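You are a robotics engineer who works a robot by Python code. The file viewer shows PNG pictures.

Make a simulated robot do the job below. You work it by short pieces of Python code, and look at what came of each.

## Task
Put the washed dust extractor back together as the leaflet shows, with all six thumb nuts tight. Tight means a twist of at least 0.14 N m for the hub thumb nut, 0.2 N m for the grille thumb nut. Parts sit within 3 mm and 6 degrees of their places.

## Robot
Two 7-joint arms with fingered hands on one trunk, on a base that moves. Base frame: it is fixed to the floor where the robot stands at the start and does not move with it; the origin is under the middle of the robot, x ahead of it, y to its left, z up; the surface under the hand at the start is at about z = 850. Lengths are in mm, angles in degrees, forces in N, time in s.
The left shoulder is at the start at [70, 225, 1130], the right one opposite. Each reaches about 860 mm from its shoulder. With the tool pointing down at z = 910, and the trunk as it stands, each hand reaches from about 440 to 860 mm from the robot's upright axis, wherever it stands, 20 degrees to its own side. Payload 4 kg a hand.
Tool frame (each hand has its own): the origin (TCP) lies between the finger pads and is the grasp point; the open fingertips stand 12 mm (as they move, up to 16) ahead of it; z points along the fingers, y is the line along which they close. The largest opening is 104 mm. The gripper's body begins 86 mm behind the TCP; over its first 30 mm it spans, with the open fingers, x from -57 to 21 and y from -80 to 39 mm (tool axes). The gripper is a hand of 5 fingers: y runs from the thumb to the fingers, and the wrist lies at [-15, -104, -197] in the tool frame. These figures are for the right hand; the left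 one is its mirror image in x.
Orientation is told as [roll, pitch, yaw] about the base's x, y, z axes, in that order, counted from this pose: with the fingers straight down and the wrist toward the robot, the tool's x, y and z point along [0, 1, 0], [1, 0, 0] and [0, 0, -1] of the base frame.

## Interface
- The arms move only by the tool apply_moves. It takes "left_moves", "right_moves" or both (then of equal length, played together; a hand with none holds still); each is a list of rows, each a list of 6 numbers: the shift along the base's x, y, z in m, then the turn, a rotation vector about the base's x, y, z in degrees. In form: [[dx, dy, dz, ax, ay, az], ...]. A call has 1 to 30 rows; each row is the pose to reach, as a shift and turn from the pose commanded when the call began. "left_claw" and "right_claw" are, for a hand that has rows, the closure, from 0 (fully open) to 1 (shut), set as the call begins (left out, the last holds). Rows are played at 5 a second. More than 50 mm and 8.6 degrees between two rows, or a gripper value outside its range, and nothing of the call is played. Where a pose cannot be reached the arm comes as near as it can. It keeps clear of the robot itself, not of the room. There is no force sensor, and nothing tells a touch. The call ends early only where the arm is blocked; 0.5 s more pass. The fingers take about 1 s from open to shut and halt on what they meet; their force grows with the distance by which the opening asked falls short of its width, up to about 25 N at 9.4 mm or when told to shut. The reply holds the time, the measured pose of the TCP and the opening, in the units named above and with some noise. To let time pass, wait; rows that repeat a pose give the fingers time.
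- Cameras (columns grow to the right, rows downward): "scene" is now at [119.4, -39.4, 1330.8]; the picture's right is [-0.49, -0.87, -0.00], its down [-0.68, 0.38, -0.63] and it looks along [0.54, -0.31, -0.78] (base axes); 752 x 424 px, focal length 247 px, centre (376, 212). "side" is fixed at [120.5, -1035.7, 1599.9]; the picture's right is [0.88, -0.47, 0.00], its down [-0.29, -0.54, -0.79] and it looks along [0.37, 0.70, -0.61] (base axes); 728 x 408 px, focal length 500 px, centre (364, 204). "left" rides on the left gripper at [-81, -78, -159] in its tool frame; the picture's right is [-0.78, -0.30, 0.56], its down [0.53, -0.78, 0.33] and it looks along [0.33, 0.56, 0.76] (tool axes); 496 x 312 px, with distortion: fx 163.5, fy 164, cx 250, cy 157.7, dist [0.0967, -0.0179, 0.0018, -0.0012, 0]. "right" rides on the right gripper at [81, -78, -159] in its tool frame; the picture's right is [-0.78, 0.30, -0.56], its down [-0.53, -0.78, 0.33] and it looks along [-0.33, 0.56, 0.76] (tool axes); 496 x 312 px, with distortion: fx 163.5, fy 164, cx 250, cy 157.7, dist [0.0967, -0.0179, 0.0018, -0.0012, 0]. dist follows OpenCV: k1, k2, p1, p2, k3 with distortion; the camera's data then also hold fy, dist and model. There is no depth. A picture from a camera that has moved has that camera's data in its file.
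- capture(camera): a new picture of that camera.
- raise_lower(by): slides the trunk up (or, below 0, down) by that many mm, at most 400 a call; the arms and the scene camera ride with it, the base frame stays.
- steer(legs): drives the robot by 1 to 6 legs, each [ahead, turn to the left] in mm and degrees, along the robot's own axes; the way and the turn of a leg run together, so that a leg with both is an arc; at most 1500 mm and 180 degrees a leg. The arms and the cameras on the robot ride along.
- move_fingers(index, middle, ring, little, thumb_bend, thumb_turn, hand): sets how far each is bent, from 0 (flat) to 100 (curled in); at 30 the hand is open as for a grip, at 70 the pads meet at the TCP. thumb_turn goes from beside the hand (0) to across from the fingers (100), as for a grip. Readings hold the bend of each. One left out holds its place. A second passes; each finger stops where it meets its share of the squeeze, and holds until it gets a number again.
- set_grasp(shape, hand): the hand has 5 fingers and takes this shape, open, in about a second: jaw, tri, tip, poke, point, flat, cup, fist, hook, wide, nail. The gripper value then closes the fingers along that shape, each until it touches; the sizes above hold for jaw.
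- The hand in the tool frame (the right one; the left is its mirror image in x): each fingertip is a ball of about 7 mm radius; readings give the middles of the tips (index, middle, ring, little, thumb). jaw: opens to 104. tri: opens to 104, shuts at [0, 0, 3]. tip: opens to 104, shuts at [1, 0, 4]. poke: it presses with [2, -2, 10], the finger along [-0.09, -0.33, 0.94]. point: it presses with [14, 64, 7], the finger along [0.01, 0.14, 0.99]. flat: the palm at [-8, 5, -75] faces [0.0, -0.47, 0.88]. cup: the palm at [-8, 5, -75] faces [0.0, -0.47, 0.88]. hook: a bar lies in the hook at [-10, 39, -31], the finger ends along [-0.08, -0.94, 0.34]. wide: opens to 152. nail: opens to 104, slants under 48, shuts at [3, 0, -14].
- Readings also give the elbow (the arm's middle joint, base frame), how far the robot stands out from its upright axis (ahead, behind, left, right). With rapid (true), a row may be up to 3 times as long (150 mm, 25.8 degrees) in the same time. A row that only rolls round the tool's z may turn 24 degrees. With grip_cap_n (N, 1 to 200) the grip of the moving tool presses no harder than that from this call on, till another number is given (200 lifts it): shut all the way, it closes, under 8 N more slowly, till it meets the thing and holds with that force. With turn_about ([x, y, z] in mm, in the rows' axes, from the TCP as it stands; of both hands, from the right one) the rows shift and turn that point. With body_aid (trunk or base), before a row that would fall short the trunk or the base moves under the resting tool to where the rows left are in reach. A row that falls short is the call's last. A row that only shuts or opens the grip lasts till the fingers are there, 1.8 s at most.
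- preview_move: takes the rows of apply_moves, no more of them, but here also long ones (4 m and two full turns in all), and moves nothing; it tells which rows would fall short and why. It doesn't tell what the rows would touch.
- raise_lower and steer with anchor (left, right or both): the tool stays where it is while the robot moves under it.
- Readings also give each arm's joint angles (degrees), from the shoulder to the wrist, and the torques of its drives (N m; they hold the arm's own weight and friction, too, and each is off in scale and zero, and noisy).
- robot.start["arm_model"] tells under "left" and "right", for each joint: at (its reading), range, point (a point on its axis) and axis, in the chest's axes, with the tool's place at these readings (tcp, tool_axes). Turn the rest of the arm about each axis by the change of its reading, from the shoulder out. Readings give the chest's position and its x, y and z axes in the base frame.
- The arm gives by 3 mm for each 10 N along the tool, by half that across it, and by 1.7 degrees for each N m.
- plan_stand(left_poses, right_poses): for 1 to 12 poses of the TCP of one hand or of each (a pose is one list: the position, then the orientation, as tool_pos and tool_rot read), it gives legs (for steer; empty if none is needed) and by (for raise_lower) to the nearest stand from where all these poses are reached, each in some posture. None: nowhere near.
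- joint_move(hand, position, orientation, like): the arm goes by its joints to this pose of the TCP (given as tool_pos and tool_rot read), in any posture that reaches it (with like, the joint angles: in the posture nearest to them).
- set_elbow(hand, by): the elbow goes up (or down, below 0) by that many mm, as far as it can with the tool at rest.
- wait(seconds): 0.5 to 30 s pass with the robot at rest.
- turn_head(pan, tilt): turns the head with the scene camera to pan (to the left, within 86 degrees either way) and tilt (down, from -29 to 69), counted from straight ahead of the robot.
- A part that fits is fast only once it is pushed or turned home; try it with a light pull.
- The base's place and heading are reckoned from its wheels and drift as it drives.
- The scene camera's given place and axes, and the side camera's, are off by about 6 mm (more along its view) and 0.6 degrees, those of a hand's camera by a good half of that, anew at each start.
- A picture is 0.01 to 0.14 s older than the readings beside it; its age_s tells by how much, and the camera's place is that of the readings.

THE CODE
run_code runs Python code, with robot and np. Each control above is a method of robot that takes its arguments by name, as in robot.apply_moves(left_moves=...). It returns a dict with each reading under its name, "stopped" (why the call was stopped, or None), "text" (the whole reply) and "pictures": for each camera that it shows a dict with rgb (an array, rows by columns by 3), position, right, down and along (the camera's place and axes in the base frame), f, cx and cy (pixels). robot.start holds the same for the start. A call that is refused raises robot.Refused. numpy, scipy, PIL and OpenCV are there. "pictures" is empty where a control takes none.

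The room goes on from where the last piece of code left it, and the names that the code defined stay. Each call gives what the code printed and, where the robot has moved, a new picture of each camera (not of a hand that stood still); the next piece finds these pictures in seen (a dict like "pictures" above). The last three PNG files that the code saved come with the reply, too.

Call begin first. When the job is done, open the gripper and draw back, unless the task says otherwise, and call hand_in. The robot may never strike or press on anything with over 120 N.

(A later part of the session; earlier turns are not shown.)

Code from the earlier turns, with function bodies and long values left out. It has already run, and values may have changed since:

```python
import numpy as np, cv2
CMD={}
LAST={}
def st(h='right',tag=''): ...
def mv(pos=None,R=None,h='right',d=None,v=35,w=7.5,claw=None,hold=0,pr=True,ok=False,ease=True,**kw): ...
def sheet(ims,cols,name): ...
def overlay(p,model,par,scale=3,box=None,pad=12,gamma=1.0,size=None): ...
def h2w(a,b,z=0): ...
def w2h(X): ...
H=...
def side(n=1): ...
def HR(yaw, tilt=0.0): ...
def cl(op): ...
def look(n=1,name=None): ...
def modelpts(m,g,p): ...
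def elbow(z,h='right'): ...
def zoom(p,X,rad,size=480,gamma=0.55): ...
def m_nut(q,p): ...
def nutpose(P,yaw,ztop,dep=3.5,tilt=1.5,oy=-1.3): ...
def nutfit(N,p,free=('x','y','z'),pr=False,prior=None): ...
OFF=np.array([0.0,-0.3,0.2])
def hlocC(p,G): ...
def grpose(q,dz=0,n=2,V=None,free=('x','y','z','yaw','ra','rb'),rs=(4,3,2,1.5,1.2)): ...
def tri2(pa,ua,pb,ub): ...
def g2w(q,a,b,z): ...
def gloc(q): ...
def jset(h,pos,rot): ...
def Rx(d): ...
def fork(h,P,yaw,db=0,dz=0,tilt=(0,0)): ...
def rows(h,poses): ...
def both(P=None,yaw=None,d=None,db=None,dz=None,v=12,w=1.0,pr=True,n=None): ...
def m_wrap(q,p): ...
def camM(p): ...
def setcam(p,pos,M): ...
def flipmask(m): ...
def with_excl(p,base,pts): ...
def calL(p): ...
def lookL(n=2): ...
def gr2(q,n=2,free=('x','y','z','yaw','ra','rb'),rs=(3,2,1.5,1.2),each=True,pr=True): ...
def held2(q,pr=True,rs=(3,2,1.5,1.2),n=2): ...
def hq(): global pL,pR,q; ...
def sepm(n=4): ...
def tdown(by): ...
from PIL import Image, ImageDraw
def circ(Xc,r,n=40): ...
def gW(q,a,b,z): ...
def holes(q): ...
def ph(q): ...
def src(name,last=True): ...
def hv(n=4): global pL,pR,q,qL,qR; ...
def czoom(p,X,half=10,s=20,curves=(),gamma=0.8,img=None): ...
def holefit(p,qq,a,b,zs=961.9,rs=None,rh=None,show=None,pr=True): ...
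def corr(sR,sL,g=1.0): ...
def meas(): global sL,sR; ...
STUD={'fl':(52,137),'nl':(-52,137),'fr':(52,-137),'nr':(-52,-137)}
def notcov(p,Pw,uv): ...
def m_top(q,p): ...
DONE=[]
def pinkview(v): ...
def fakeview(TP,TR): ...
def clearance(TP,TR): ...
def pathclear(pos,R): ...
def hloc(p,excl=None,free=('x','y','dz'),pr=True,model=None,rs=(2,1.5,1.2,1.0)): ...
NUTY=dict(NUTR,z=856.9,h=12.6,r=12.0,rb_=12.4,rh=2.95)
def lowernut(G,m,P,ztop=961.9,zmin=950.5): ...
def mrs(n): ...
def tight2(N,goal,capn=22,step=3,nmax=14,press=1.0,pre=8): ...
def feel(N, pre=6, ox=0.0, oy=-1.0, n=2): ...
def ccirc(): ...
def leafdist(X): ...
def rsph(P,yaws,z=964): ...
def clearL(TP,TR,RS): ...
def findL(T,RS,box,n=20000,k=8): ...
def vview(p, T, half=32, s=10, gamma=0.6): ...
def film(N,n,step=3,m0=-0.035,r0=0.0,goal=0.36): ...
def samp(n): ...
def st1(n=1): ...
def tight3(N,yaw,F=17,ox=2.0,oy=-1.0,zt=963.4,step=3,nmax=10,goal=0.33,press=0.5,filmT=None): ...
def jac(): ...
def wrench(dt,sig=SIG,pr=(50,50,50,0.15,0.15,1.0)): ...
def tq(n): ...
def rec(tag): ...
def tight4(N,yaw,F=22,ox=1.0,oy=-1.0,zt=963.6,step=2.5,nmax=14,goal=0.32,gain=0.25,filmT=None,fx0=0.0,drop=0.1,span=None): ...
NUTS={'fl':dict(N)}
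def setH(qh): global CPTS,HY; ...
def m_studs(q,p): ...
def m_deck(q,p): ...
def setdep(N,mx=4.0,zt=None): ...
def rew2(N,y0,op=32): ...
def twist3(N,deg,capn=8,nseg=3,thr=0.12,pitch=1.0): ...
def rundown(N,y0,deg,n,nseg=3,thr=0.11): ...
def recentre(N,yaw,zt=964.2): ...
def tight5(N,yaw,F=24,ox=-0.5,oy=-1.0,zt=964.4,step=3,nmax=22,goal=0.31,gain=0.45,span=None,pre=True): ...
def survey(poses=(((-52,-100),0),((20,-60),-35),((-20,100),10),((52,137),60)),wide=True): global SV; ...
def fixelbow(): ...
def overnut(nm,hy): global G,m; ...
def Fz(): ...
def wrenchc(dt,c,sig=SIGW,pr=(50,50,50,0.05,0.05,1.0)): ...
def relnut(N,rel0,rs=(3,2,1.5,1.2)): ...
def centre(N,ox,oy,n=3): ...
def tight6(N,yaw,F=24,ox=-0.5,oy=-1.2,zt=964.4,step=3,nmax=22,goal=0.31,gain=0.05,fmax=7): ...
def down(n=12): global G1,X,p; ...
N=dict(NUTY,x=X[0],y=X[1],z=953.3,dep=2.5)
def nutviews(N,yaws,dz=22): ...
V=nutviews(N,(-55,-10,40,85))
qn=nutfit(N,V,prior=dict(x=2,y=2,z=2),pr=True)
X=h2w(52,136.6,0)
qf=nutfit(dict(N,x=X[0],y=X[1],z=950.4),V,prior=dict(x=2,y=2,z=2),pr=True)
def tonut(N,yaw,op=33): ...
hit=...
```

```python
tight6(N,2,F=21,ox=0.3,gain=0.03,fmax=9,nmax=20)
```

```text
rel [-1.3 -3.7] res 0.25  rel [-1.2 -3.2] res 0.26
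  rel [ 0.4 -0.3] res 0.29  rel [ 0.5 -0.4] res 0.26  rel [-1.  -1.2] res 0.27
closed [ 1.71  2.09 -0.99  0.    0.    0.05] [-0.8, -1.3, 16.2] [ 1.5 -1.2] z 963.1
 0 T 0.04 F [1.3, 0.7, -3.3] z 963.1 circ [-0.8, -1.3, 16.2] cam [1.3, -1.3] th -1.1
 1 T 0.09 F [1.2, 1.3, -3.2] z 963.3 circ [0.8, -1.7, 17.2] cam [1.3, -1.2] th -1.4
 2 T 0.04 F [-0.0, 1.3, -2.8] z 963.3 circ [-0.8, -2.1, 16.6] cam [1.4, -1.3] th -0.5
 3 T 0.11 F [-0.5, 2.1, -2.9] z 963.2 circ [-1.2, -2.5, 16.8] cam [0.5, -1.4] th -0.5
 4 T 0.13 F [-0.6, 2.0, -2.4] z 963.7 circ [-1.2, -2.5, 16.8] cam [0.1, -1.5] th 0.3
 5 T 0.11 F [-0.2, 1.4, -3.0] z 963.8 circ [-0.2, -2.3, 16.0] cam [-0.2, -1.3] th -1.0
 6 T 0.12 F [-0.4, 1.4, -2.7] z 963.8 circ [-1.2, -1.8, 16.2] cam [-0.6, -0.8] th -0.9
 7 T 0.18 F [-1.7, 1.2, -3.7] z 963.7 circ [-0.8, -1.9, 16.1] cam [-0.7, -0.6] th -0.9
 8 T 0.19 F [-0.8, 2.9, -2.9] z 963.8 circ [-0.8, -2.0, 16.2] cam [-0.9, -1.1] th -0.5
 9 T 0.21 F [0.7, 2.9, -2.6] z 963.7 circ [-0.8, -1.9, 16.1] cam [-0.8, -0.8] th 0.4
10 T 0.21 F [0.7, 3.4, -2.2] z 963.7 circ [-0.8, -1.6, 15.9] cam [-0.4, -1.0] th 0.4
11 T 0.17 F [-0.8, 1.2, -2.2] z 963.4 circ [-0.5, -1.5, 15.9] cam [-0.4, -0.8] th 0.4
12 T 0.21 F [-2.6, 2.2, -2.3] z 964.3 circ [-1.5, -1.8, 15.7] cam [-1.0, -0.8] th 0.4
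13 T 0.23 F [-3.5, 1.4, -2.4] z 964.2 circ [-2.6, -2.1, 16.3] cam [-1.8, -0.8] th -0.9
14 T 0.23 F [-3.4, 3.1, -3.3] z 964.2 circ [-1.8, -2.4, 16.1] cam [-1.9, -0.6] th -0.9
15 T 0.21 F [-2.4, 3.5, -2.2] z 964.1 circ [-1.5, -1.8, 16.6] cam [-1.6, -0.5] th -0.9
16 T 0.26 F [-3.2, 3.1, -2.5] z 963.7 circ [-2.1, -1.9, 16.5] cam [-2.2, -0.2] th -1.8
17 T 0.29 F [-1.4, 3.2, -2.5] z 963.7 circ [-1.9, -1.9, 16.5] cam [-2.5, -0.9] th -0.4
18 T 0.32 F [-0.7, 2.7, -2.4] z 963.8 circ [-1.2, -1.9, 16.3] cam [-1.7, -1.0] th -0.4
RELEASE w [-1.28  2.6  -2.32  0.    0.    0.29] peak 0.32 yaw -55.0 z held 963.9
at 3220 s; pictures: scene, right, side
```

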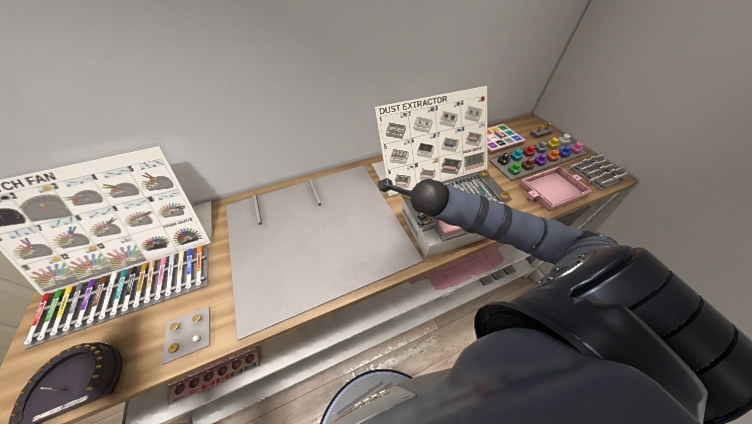

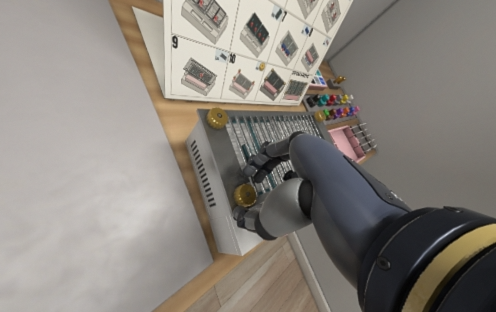

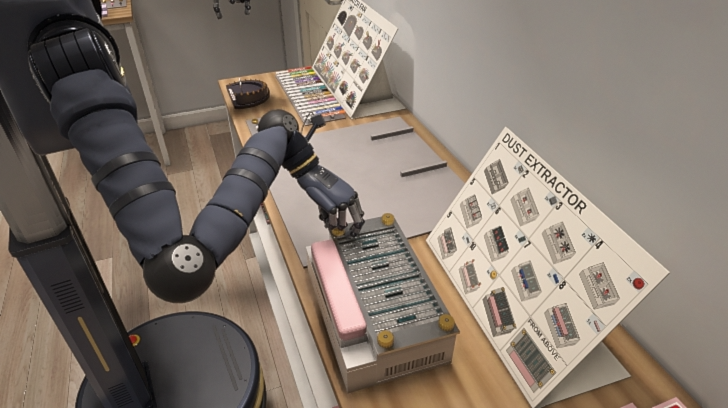

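```python
tight6(N,5,F=22,ox=0.3,gain=0.03,fmax=9,nmax=20,zt=964.8,goal=0.32)
```

```text
rel [-0.1 -2.6] res 0.26  rel [-1.  -1.3] res 0.28
  rel [ 1.8 -0.4] res 0.31  rel [ 0.1 -1.4] res 0.34
closed [ 0.23  0.63 -1.09 -0.    0.    0.03] [-0.4, -2.4, 16.7] [ 0.4 -1.4] z 962.9
 0 T 0.03 F [-0.4, -0.2, -5.1] z 963.4 circ [-0.4, -2.5, 16.8] cam [0.1, -1.3] th -0.4
 1 T 0.08 F [-0.5, 1.3, -3.3] z 963.4 circ [0.6, -2.0, 16.2] cam [-0.6, -0.7] th -0.8
 2 T 0.06 F [-0.7, 0.7, -4.0] z 964.5 circ [0.5, -1.8, 16.0] cam [-0.8, -0.9] th -2.2
 3 T 0.15 F [-0.9, 0.6, -2.9] z 964.2 circ [-0.4, -2.4, 15.9] cam [-1.4, -1.2] th -3.3
 4 T 0.18 F [-1.1, 0.7, -5.2] z 964.8 circ [-0.3, -2.4, 16.0] cam [-1.8, -1.2] th -3.3
 5 T 0.28 F [-1.2, -0.1, -4.8] z 964.4 circ [-0.3, -2.4, 16.0] cam [-1.9, -1.1] th -0.6
 6 T 0.25 F [2.3, 0.4, -3.3] z 964.5 circ [-0.9, -1.8, 16.3] cam [-1.1, -1.1] th 0.7
 7 T 0.23 F [4.5, -0.6, -3.3] z 963.5 circ [0.7, -2.8, 15.8] cam [1.3, -1.7] th 0.7
 8 T 0.24 F [4.1, -1.0, -3.1] z 963.6 circ [-0.4, -2.5, 16.1] cam [0.8, -1.7] th 0.7
 9 T 0.22 F [3.3, -1.7, -2.6] z 963.8 circ [-0.1, -2.1, 15.9] cam [0.7, -1.2] th 0.1
10 T 0.20 F [7.8, 0.3, -2.4] z 963.8 circ [3.3, -2.0, 16.1] cam [3.3, -1.4] th 1.1
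11 T 0.21 F [8.2, -0.1, -2.5] z 963.9 circ [2.9, -1.6, 16.5] cam [3.4, -1.7] th -0.2
12 T 0.24 F [6.7, 0.7, -2.0] z 964.9 circ [3.2, -1.7, 16.7] cam [3.0, -1.4] th -1.1
13 T 0.27 F [6.1, -0.9, -1.5] z 964.6 circ [2.7, -2.3, 16.0] cam [2.1, -1.6] th -1.4
14 T 0.27 F [6.4, 0.0, -2.6] z 964.1 circ [3.3, -1.7, 16.3] cam [3.3, -0.8] th -0.9
15 T 0.17 F [8.4, -0.3, -2.5] z 964.3 circ [5.9, -1.7, 16.5] cam [6.0, 0.2] th 1.0
RELEASE w [ 7.41 -0.47 -2.94 -0.   -0.    0.07] peak 0.28 yaw -42.9 z held 963.8
at 3263 s; pictures: scene, right, side
```

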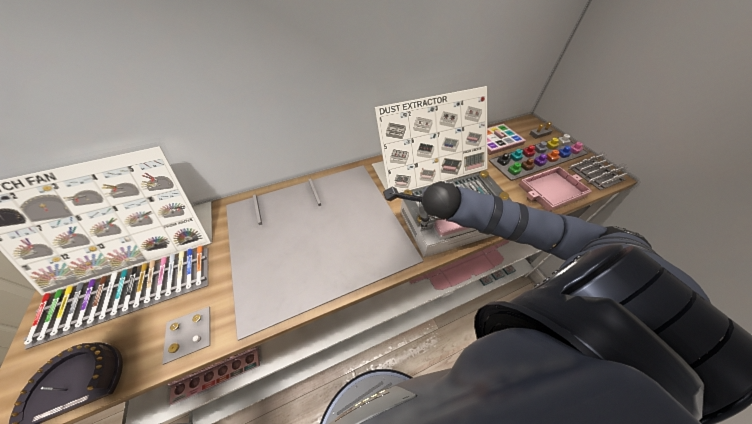

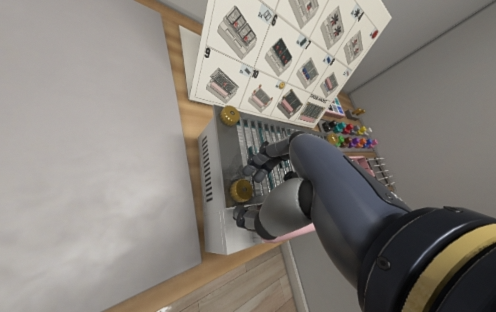

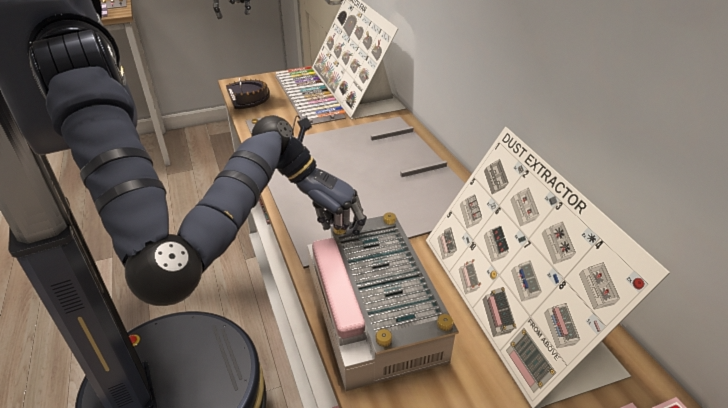

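```python
DONE.append('nl'); NUTS['nl']=dict(N); OFF[:]=[0,0,0]
mv(d=(0,0,10),v=6,pr=False); mv(d=(0,0,45),v=20,pr=False); mv(h2w(20,137,1015),HR(10),pr=False); elbow(1130)
qh=survey(poses=(((52,137),50),((10,0),10),((20,-90),-20))); setH(qh); print(LAST['right_joint angles'])
sheet([overlay(v,m_top,dict(H,dz=0),size=590,gamma=0.8) for v in SV],3,'a.png')
```

```text
elbow [106.7, -507.2, 1134.5] r pos [ 490.5 -371.2 1012.8] rot [-0.1, 0.0, 9.7] dev [-1.53 -0.84 -2.2 ] [-0.1  -0.02 -0.3 ] open 35.3 q [6, 59, -2, 115, 54, -70, 14] 
moved [ 0.53  1.76 -0.45] total [-2.63 10.79 -2.15] dz 0.58 n 309 res 0.21
[-17.8, 62.7, 28.3, 97.3, 55.7, -64.7, 15.4]
at 3275 s; pictures: scene, right, side, a.png
```

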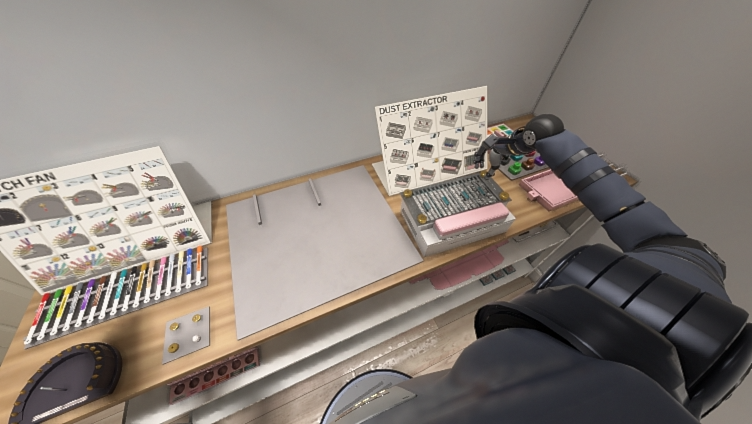

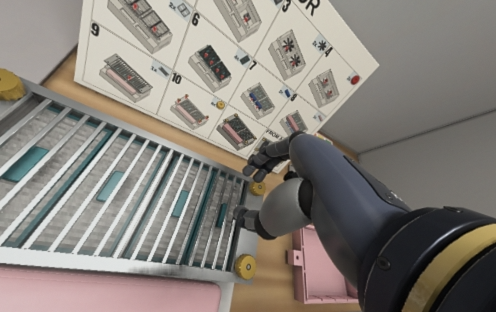

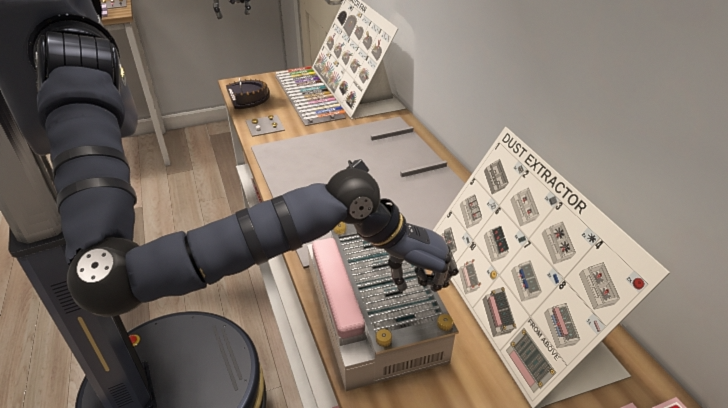

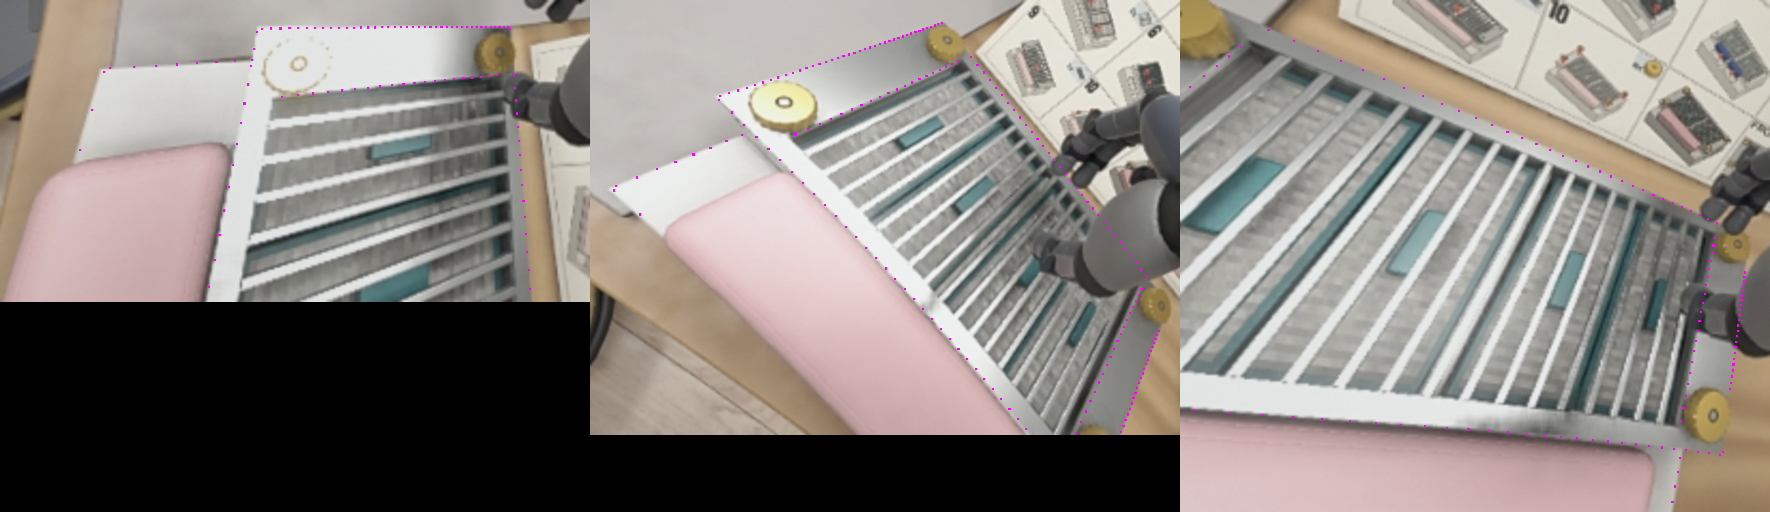

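```python
def retight(nm,yaw,**kw):
    global N
    a,b=STUD[nm]; X=h2w(a-0.2,b-0.5,0); N=dict(NUTY,x=X[0],y=X[1],z=950.4); setdep(N,zt=964.6)
    c,R=nutpose((N['x'],N['y']),yaw,N['z']+N['h'],N['dep'])
    if CMD['right'][0][2]<995: mv((None,None,1000),pr=False,v=12)
    mv(c+[0,0,30],R,claw=cl(36),pr=False,v=25); mv(c+[0,0,12],R,v=8,pr=False)
    centre(N,0,-1.3,2); mv(d=(0,0,-12),v=4,pr=False)
    return tight6(N,yaw,**dict(dict(F=22,ox=0.0,gain=0.03,fmax=8,nmax=22,zt=964.6,goal=0.31),**kw))
retight('nr',35)
```

```text
rel [-1.  -0.8] res 0.28  rel [-0.1 -1.3] res 0.26
  rel [ 0.6 -1.5] res 0.23  rel [ 0.5 -1.6] res 0.26
  rel [-0.2 -0.9] res 0.31
closed [ 1.96 -2.37  0.78  0.    0.   -0.02] [-3.1, -1.8, 14.7] [ 1. -2.] z 963.1
 0 T 0.06 F [1.3, -1.6, -0.3] z 963.2 circ [-0.9, -1.8, 14.3] cam [1.4, -1.2] th -0.2
 1 T -0.00 F [-0.3, -1.9, -0.2] z 964.0 circ [-2.7, -2.0, 14.1] cam [-0.2, -1.3] th -1.3
 2 T 0.08 F [-3.4, -1.0, -0.4] z 964.0 circ [-1.9, -2.9, 14.5] cam [0.5, -1.9] th -1.5
 3 T 0.11 F [-2.7, -3.4, -2.6] z 963.8 circ [-1.6, -3.0, 15.1] cam [-0.8, -3.4] th -3.2
 4 T 0.05 F [1.4, -3.4, -0.8] z 963.9 circ [-1.0, -3.0, 14.9] cam [0.1, -3.0] th 0.3
 5 T 0.04 F [-0.0, -3.8, -0.5] z 964.6 circ [1.4, -2.2, 16.0] cam [0.1, -3.8] th -2.3
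 6 T 0.10 F [-0.1, -3.1, -0.6] z 964.1 circ [-0.3, -3.1, 14.7] cam [-0.2, -4.1] th -2.3
 7 T 0.15 F [-0.1, -3.7, -0.9] z 964.1 circ [-1.1, -2.9, 14.8] cam [-0.7, -3.6] th -2.8
 8 T 0.17 F [0.4, -4.4, -0.9] z 964.1 circ [-0.4, -3.0, 15.3] cam [-0.9, -4.1] th -3.2
 9 T 0.24 F [0.7, -5.4, -1.3] z 963.9 circ [-1.2, -3.1, 15.0] cam [-0.2, -4.1] th -3.2
10 T 0.24 F [0.3, -4.4, -0.9] z 964.2 circ [-1.2, -3.1, 15.0] cam [0.1, -3.8] th -3.2
11 T 0.27 F [0.3, -4.6, -0.6] z 964.2 circ [-1.2, -3.1, 15.0] cam [0.3, -3.7] th -3.2
12 T 0.28 F [-0.0, -4.3, -0.5] z 964.2 circ [-0.7, -3.0, 15.2] cam [0.2, -3.8] th -3.2
13 T 0.32 F [0.8, -3.4, -0.2] z 963.5 circ [-0.7, -3.0, 15.2] cam [0.4, -3.9] th -3.2
RELEASE w [ 1.14 -3.74 -0.46  0.    0.    0.32] peak 0.32 yaw -7.0 z held 963.5
at 3322 s; pictures: scene, right, side
```

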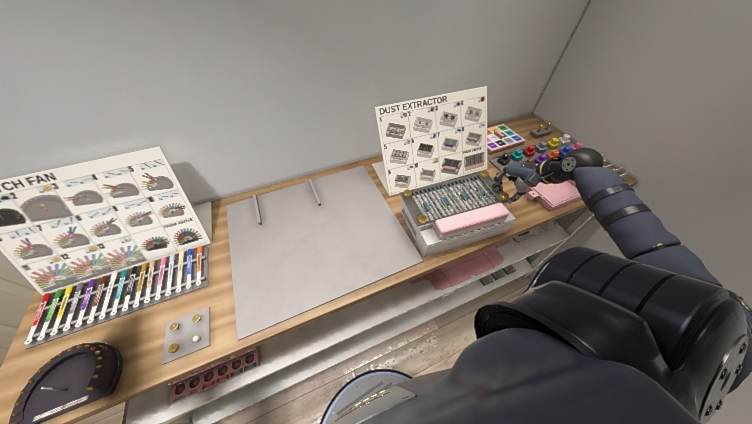

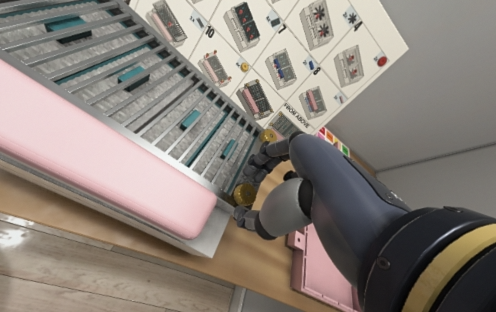

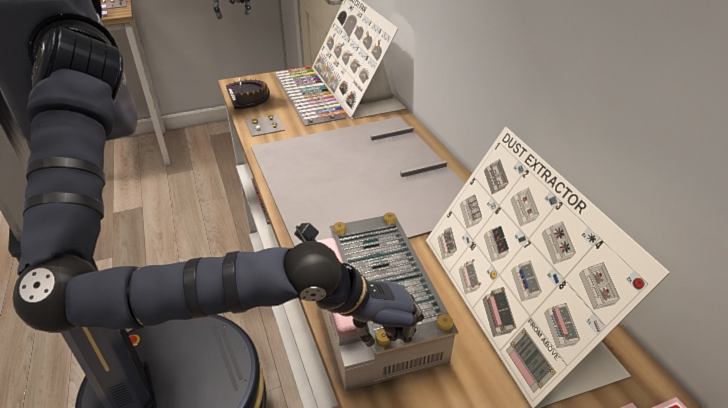

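```python
mv(d=(0,0,10),v=6,pr=False); mv(d=(0,0,40),v=20,pr=False); elbow(1130)
retight('fr',-20,goal=0.30)
```

```text
elbow [-11.9, -496.6, 1133.3] r pos [ 370.  -625.2 1013.7] rot [-0.1, -1.7, -7.0] dev [-0.91 -0.79 -1.53] [-0.12 -0.19 -0.  ] open 35.9 q [-29, 52, 50, 97, 69, -69, -16] 
  rel [-0.3 -0.9] res 0.25
  rel [-0.3 -1.6] res 0.28
  rel [-0.3 -1.9] res 0.31  rel [ 0.5 -0.6] res 0.31  rel [-0.6 -1.8] res 0.33
closed [ 5.39  1.64  1.77 -0.   -0.01  0.03] [0.1, 0.6, 13.0] [ 3.2 -0.1] z 962.9
 0 T -0.06 F [3.7, -0.2, -0.6] z 963.2 circ [0.5, 0.8, 13.1] cam [2.8, -0.0] th -3.2
RELEASE w [ 3.72  1.19  0.22  0.   -0.    0.  ] peak 0.00 yaw -23.1 z held 963.2
at 3352 s; pictures: scene, right, side
```

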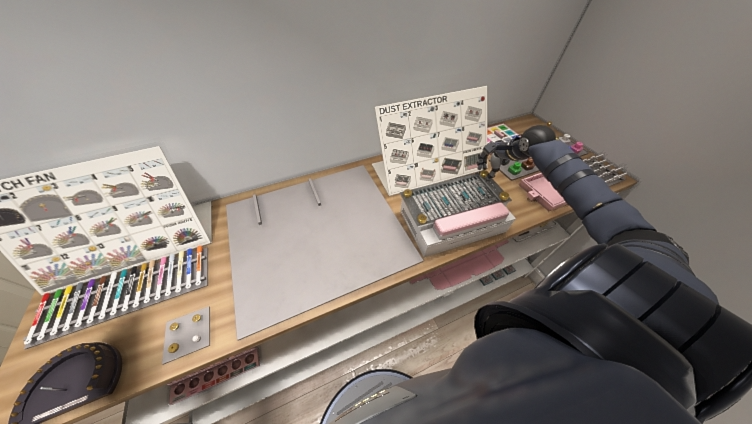

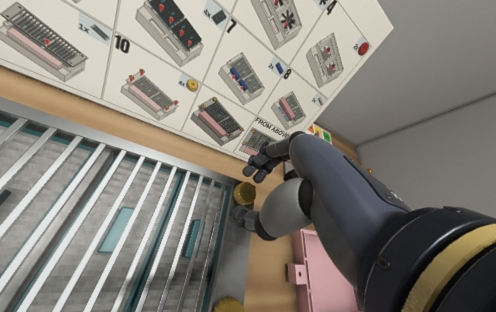

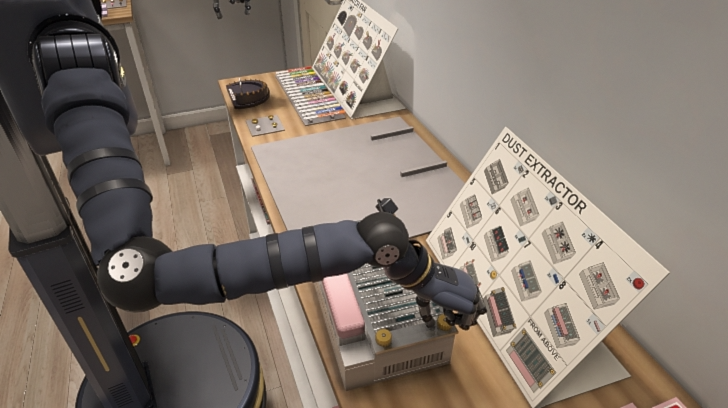

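```python
s_=src('tight6')[-1][1].replace("mv(claw=1.0,grip_cap_n=F,pr=False,hold=2);","mv(claw=1.0,grip_cap_n=7,pr=False,hold=2); mv(claw=1.0,grip_cap_n=14,pr=False,hold=1); mv(claw=1.0,grip_cap_n=F,pr=False,hold=2);")
exec(s_)
tight6(N,-14,F=22,ox=-0.5,gain=0.03,fmax=8,nmax=22,zt=964.8,goal=0.30)
```

```text
rel [-0.   0.1] res 0.27  rel [ 0.1 -0.9] res 0.33
  rel [ 0.6 -1. ] res 0.24  rel [-0.8 -1.4] res 0.30
closed [ 0.46  0.73  0.26 -0.    0.    0.01] [-1.3, -0.3, 13.5] [-0.2 -0.8] z 963.3
 0 T 0.06 F [-0.3, 2.2, 0.1] z 963.3 circ [-1.6, -0.7, 13.7] cam [-0.3, -0.8] th -1.4
RELEASE w [-0.23  1.89 -0.89  0.    0.    0.06] peak 0.06 yaw -17.2 z held 963.3
at 3376 s; pictures: scene, right, side
```

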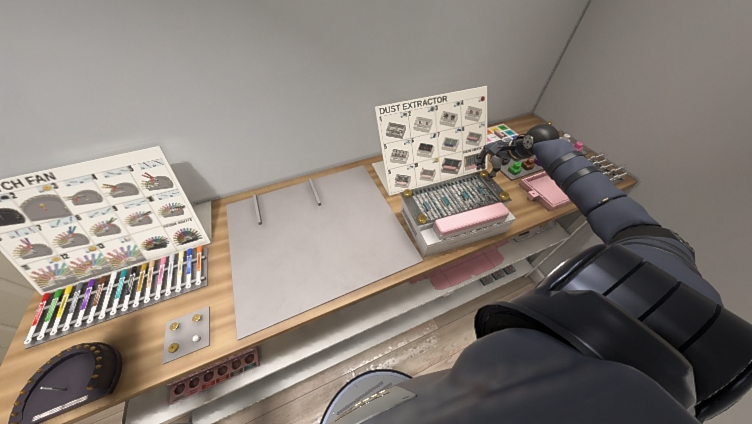

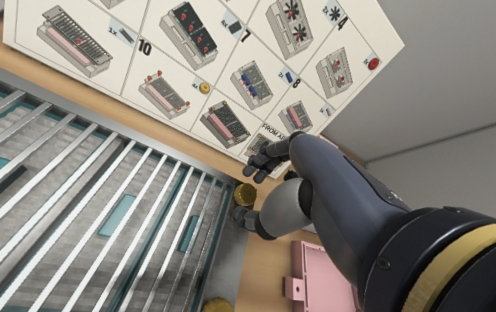

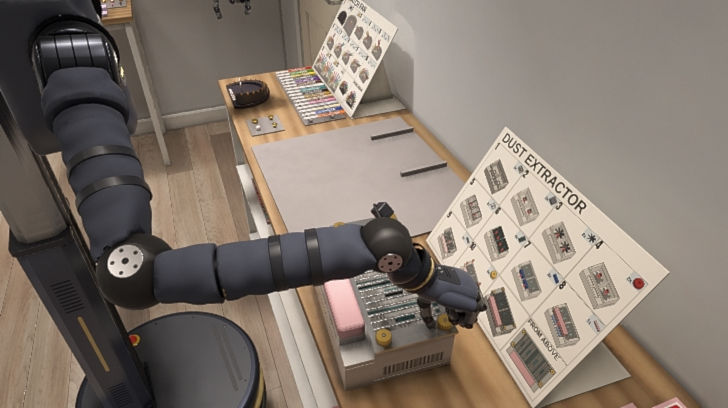

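```python
ims=[]
for F_ in (6,14,22):
    mv(claw=1.0,grip_cap_n=F_,pr=False,hold=2); p=look(3); print(F_,LAST['right_opening'],ccirc(),[LAST['right_fingertips'][i] for i in(0,1,4)],LAST['right_tool_pos'][2])
    ims.append(Image.fromarray((255*(p['rgb']/255.)**0.55).astype(np.uint8)).crop((215,160,285,230)).resize((560,560),Image.BICUBIC))
ps=side(4); ims2=zoom(ps,(N['x'],N['y'],962),30,size=560,gamma=0.7)
mv(claw=cl(35),pr=False,hold=1)
sheet(ims,3,'a.png')
```

```text
6 12.6 [-0.9, -1.2, 14.5] [[8.9, 9.5, 3.0], [-9.2, 10.7, 3.4], [-1.4, -15.7, 3.2]] 964.1
14 11.4 [-3.1, -1.5, 14.0] [[8.1, 6.8, 2.9], [-9.6, 10.9, 2.8], [-2.0, -15.4, 3.4]] 963.9
22 7.6 [-0.2, -0.5, 13.3] [[10.3, 7.6, 4.5], [-7.4, 10.7, 4.0], [-0.7, -13.7, 3.0]] 963.4
at 3381 s; pictures: scene, side, a.png
```

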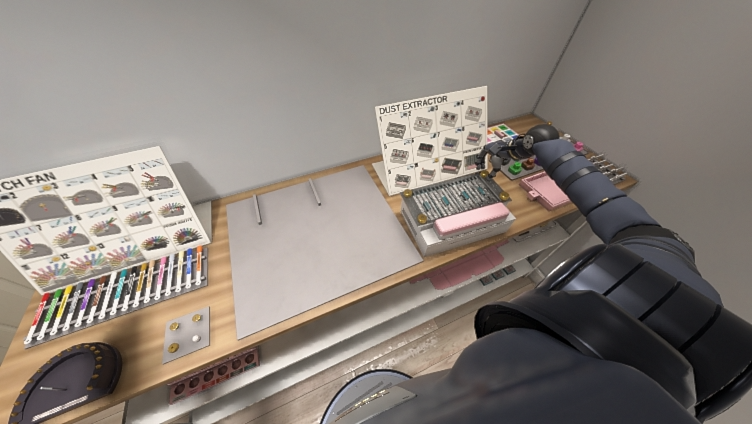

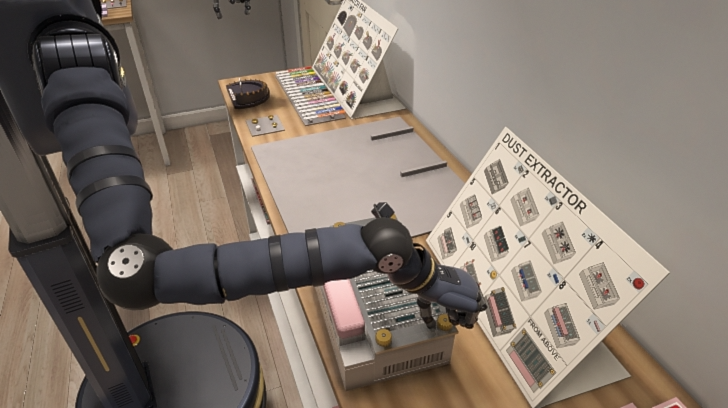

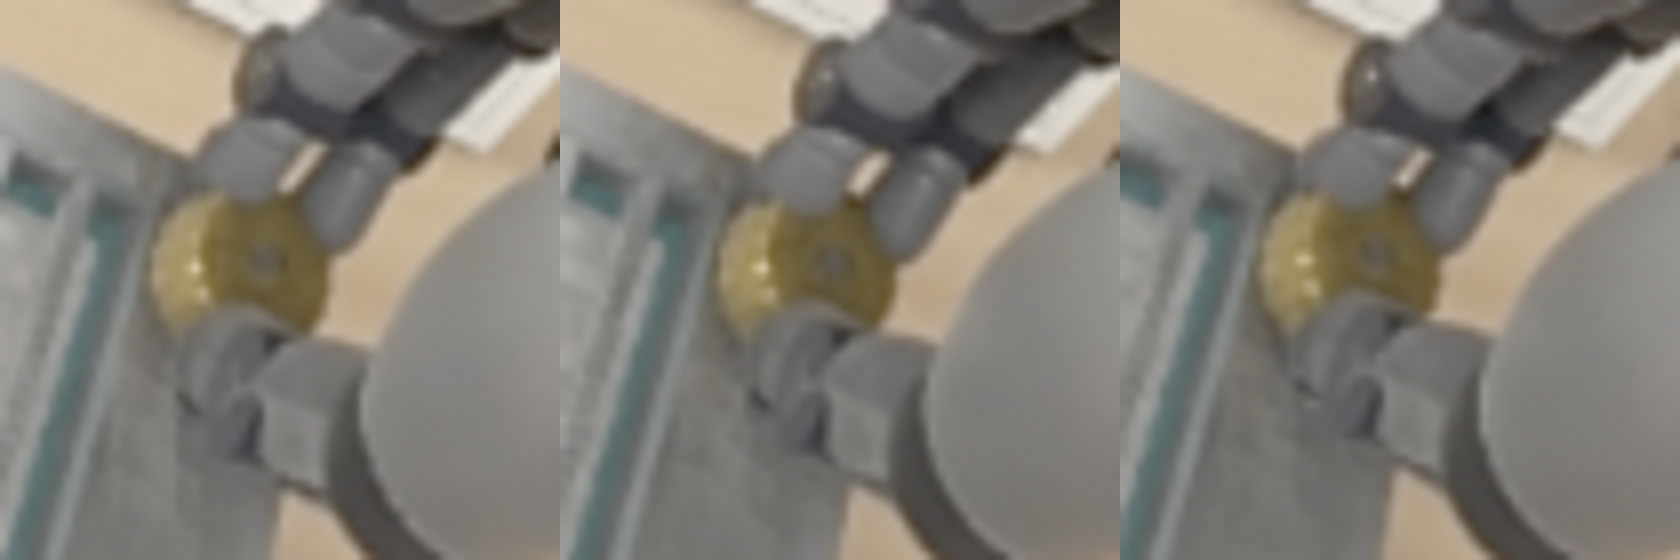

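```python
for n in ['retight','tight6','mv','elbow']:
    try:
        print(src(n)[-1][1])
    except Exception as e:
        print(n,e)
```

```text
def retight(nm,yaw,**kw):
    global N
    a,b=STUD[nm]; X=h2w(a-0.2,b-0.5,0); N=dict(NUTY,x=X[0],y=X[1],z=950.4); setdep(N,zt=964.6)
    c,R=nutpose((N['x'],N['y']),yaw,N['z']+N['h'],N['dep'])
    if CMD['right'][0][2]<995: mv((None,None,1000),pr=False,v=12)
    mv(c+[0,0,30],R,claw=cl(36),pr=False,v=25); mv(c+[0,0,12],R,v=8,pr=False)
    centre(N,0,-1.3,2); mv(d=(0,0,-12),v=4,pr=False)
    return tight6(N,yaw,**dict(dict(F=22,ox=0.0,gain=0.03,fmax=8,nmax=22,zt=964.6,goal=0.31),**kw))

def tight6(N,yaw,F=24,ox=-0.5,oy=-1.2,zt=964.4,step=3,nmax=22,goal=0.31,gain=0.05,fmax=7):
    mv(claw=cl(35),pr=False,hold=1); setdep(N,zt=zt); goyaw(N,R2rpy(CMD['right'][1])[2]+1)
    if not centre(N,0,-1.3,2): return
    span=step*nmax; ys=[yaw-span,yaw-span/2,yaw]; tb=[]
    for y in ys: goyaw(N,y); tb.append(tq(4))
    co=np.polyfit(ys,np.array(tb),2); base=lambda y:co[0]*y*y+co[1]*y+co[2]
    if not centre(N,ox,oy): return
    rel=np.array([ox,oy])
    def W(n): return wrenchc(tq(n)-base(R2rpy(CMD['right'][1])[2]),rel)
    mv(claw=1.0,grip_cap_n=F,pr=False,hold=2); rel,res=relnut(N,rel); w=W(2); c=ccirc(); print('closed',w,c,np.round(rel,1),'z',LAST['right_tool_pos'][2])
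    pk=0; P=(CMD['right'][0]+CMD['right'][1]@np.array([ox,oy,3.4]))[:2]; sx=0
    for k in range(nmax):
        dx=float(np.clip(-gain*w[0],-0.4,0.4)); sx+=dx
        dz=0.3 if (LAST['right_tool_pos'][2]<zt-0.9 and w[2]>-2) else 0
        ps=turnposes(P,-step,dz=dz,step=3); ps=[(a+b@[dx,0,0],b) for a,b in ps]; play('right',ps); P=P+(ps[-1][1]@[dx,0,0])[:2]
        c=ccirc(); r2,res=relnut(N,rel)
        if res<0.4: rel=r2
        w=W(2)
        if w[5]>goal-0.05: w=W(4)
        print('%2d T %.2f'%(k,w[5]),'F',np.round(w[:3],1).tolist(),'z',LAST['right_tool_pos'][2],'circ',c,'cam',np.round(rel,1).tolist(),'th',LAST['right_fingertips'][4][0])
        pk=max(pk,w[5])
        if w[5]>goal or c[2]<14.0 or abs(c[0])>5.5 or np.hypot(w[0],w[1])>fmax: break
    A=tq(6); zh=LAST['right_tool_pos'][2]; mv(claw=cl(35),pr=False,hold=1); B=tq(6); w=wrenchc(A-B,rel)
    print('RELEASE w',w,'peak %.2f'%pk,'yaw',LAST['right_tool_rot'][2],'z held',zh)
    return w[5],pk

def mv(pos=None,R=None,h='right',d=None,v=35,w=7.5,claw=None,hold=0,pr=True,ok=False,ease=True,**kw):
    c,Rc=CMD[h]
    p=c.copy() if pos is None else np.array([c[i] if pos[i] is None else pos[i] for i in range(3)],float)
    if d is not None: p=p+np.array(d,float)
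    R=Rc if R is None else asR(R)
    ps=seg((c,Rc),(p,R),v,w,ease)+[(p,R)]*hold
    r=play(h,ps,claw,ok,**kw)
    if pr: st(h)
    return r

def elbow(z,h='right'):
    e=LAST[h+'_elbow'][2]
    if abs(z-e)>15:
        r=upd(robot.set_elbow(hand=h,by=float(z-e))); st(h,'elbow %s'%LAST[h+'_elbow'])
at 3381 s; pictures: none, as the robot has not moved
```

```python
st('right'); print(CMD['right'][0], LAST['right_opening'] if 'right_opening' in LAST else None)
mv(d=(0,0,10),v=6); mv(d=(0,0,35),v=15)
for n in ['survey','setH','centre','relnut','wrenchc','ccirc']:
    try:
        print(src(n)[-1][1])
    except Exception as e:
        print(n,e)
```

```text
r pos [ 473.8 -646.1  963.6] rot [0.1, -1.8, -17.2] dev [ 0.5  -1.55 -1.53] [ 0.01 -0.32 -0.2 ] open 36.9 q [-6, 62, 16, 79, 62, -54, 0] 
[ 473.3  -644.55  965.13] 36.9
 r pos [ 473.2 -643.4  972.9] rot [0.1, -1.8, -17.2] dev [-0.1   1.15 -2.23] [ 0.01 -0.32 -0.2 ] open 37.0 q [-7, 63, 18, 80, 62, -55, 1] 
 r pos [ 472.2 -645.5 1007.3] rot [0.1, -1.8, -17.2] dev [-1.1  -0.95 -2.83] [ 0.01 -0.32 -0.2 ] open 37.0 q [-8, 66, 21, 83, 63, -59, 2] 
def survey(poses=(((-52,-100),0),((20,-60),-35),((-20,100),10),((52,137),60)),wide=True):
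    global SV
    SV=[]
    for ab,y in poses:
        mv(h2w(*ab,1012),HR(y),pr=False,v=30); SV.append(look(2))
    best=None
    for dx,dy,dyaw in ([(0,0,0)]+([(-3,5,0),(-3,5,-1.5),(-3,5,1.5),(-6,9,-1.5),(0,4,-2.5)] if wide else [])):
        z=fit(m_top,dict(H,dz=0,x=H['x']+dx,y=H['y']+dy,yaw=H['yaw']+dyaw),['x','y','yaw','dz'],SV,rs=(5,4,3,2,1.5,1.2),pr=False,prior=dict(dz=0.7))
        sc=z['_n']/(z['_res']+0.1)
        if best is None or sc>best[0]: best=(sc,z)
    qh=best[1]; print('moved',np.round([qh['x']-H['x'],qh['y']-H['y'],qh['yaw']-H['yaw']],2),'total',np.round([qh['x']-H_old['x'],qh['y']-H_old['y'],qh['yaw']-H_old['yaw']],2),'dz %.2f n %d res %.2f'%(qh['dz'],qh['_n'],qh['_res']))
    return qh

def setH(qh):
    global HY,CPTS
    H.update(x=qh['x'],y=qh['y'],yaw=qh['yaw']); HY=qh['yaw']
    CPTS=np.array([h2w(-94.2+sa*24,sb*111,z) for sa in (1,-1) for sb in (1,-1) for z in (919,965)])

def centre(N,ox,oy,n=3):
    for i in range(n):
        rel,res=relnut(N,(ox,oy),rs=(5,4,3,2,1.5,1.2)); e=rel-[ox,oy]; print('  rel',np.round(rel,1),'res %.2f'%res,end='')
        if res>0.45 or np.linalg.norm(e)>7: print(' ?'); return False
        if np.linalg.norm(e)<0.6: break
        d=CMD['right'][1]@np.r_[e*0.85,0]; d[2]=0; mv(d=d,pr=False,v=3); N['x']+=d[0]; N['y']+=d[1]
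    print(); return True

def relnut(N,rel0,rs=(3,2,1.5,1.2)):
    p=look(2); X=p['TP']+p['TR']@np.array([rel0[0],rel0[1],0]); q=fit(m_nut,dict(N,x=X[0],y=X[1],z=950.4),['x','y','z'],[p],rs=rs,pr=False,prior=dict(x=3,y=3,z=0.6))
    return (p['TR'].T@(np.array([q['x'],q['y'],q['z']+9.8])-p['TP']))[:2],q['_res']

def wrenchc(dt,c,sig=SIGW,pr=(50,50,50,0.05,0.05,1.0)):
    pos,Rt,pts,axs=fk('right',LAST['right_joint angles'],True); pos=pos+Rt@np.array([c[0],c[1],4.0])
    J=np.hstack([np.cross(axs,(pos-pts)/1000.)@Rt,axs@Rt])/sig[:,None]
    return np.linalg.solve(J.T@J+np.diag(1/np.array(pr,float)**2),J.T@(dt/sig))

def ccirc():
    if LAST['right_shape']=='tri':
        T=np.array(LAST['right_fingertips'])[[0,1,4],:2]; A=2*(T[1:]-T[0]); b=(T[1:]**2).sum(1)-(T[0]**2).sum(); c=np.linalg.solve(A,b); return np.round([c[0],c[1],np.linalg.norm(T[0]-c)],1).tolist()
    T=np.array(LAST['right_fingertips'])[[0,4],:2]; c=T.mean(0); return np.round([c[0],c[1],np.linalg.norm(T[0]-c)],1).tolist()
at 3384 s; pictures: scene, right, side
```

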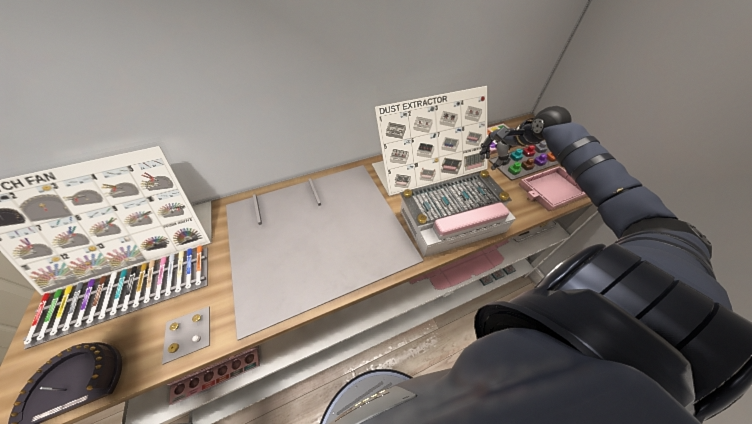

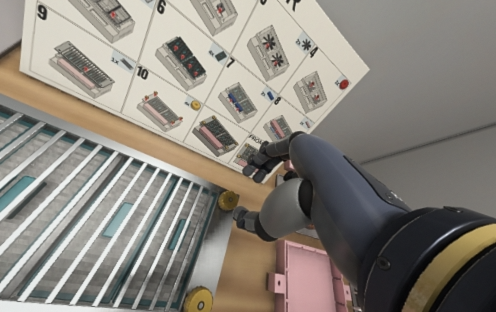

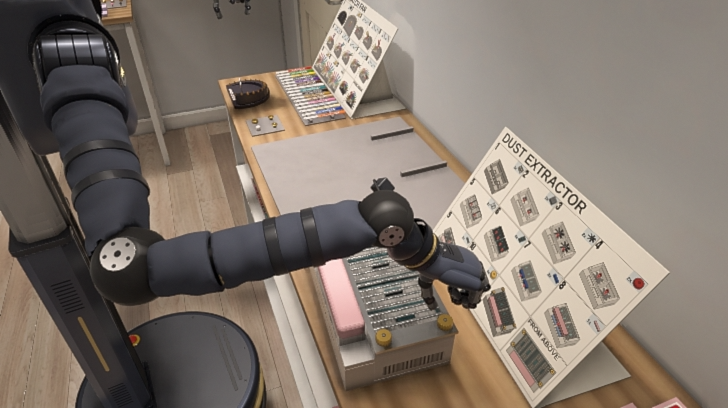

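```python
print(H)
mv((None,None,1014),pr=False,v=15)
qh=survey(poses=(((20,-60),-35),((-52,-100),0),((-20,100),10),((52,137),60)))
st('right')
```

```text
{'x': np.float64(447.30876631273253), 'y': np.float64(-499.44620266911755), 'yaw': np.float64(-11.220367149626357), 'zr': np.float64(945.2526563472869), 'ia': np.float64(62.95694723546722), 'ib': np.float64(127.90183718762059), 'oa': np.float64(68.92405450553917), 'ob': np.float64(146.03260834022424), 'dv': np.float64(3.6719000248068663), 'zd': np.float64(932.8249768139675), 'pa': np.float64(-0.02669782009338343), 'pb': np.float64(65.96613181212965), 'pi': np.float64(19.893572625261733), 'po': np.float64(23.553794084755122), 'zp': np.float64(866.3970710483513), 'ba': np.float64(-93.19495904984286), 'bb': np.float64(47.92722109362437), 'bha': np.float64(14.067297193276751), 'bhb': np.float64(40.97687986356545), 'zk': np.float64(919.5760353673359), 'la': np.float64(58.06539514776576), 'zl': np.float64(906.4573583935481), 'fa': 118, 'kb': 146.1, '_n': 2825, '_res': 0.14938619535000452}
moved [-1.06  0.46 -0.24] total [-3.69 11.25 -2.39] dz 1.21 n 351 res 0.21
 r pos [ 524.9 -376.5 1011.5] rot [0.0, -0.1, 59.9] dev [-0.07 -1.32 -0.5 ] [ 0.09 -0.05 -0.1 ] open 37.0 q [30, 56, -18, 87, 88, -80, -52]
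at 3392 s; pictures: scene, right, side
```

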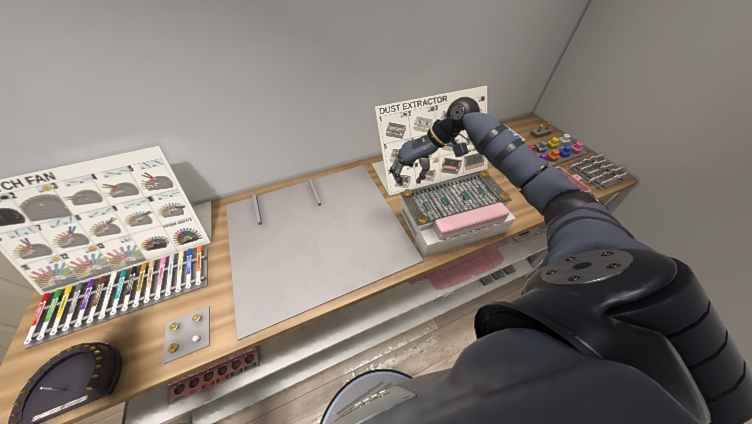

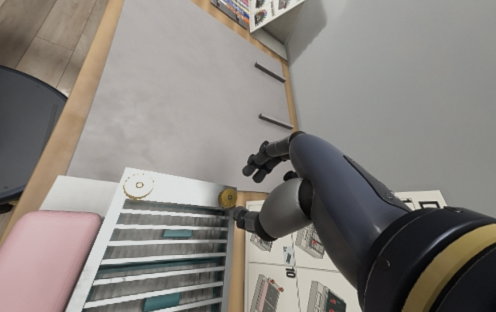

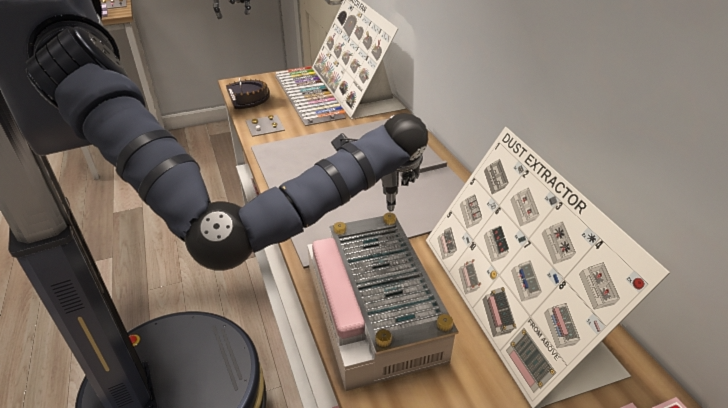

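```python
setH(qh)
r=retight('fl',60,nmax=16,goal=0.30)
print(r)
```

```text
rel [ 0.4 -1.2] res 0.23
  rel [-0.3 -0.7] res 0.29  rel [-0.3 -0.8] res 0.28
  rel [-0.4 -1.8] res 0.27  rel [-0.3 -1.9] res 0.29  rel [-0.6 -0.5] res 0.20
closed [-1.26 -0.29  0.02 -0.   -0.   -0.02] [0.5, -0.9, 16.0] [-0.  -1.1] z 962.5
 0 T 0.07 F [-3.0, 0.6, 0.1] z 962.5 circ [0.5, -0.9, 15.9] cam [0.7, -1.0] th 0.7
 1 T 0.05 F [-2.9, -0.1, -0.8] z 962.5 circ [-1.2, -0.6, 15.9] cam [-0.2, -0.9] th -0.9
 2 T 0.07 F [-0.4, 0.5, -2.5] z 963.4 circ [0.3, -1.2, 15.4] cam [1.1, -0.3] th -0.7
 3 T 0.09 F [3.1, -1.0, -2.5] z 964.5 circ [2.4, -0.5, 15.9] cam [2.4, -0.9] th 1.0
 4 T 0.09 F [2.4, -1.3, -2.7] z 964.6 circ [2.9, -1.2, 15.9] cam [2.6, -1.0] th -0.9
 5 T 0.12 F [2.5, -1.6, -2.2] z 964.6 circ [3.0, -1.4, 16.1] cam [2.4, -1.0] th -1.2
 6 T 0.11 F [1.2, -0.7, -2.8] z 963.4 circ [1.6, -2.1, 15.8] cam [2.1, -0.9] th -2.1
 7 T 0.11 F [4.1, 0.3, -2.8] z 962.3 circ [1.3, -1.3, 15.8] cam [2.7, -1.2] th -0.3
 8 T 0.13 F [4.5, 1.1, -2.4] z 964.5 circ [3.5, -0.6, 15.9] cam [4.0, -0.5] th -0.3
 9 T 0.19 F [5.6, 0.5, -1.4] z 964.2 circ [4.2, -0.8, 15.9] cam [5.0, -0.5] th -0.6
10 T 0.24 F [6.0, -0.5, -2.6] z 964.4 circ [3.9, -1.1, 15.8] cam [5.3, -0.7] th -0.9
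11 T 0.25 F [6.0, -0.2, -1.9] z 963.0 circ [4.4, -0.9, 16.2] cam [5.3, -0.9] th 2.8
12 T 0.10 F [5.6, 3.9, -0.5] z 962.9 circ [2.3, 0.9, 12.5] cam [6.2, -4.2] th 2.1
RELEASE w [ 4.56  3.28 -0.26  0.   -0.01  0.05] peak 0.25 yaw 20.9 z held 963.3
(np.float64(0.0534001171457875), np.float64(0.2523285813570251))
at 3433 s; pictures: scene, right, side
```

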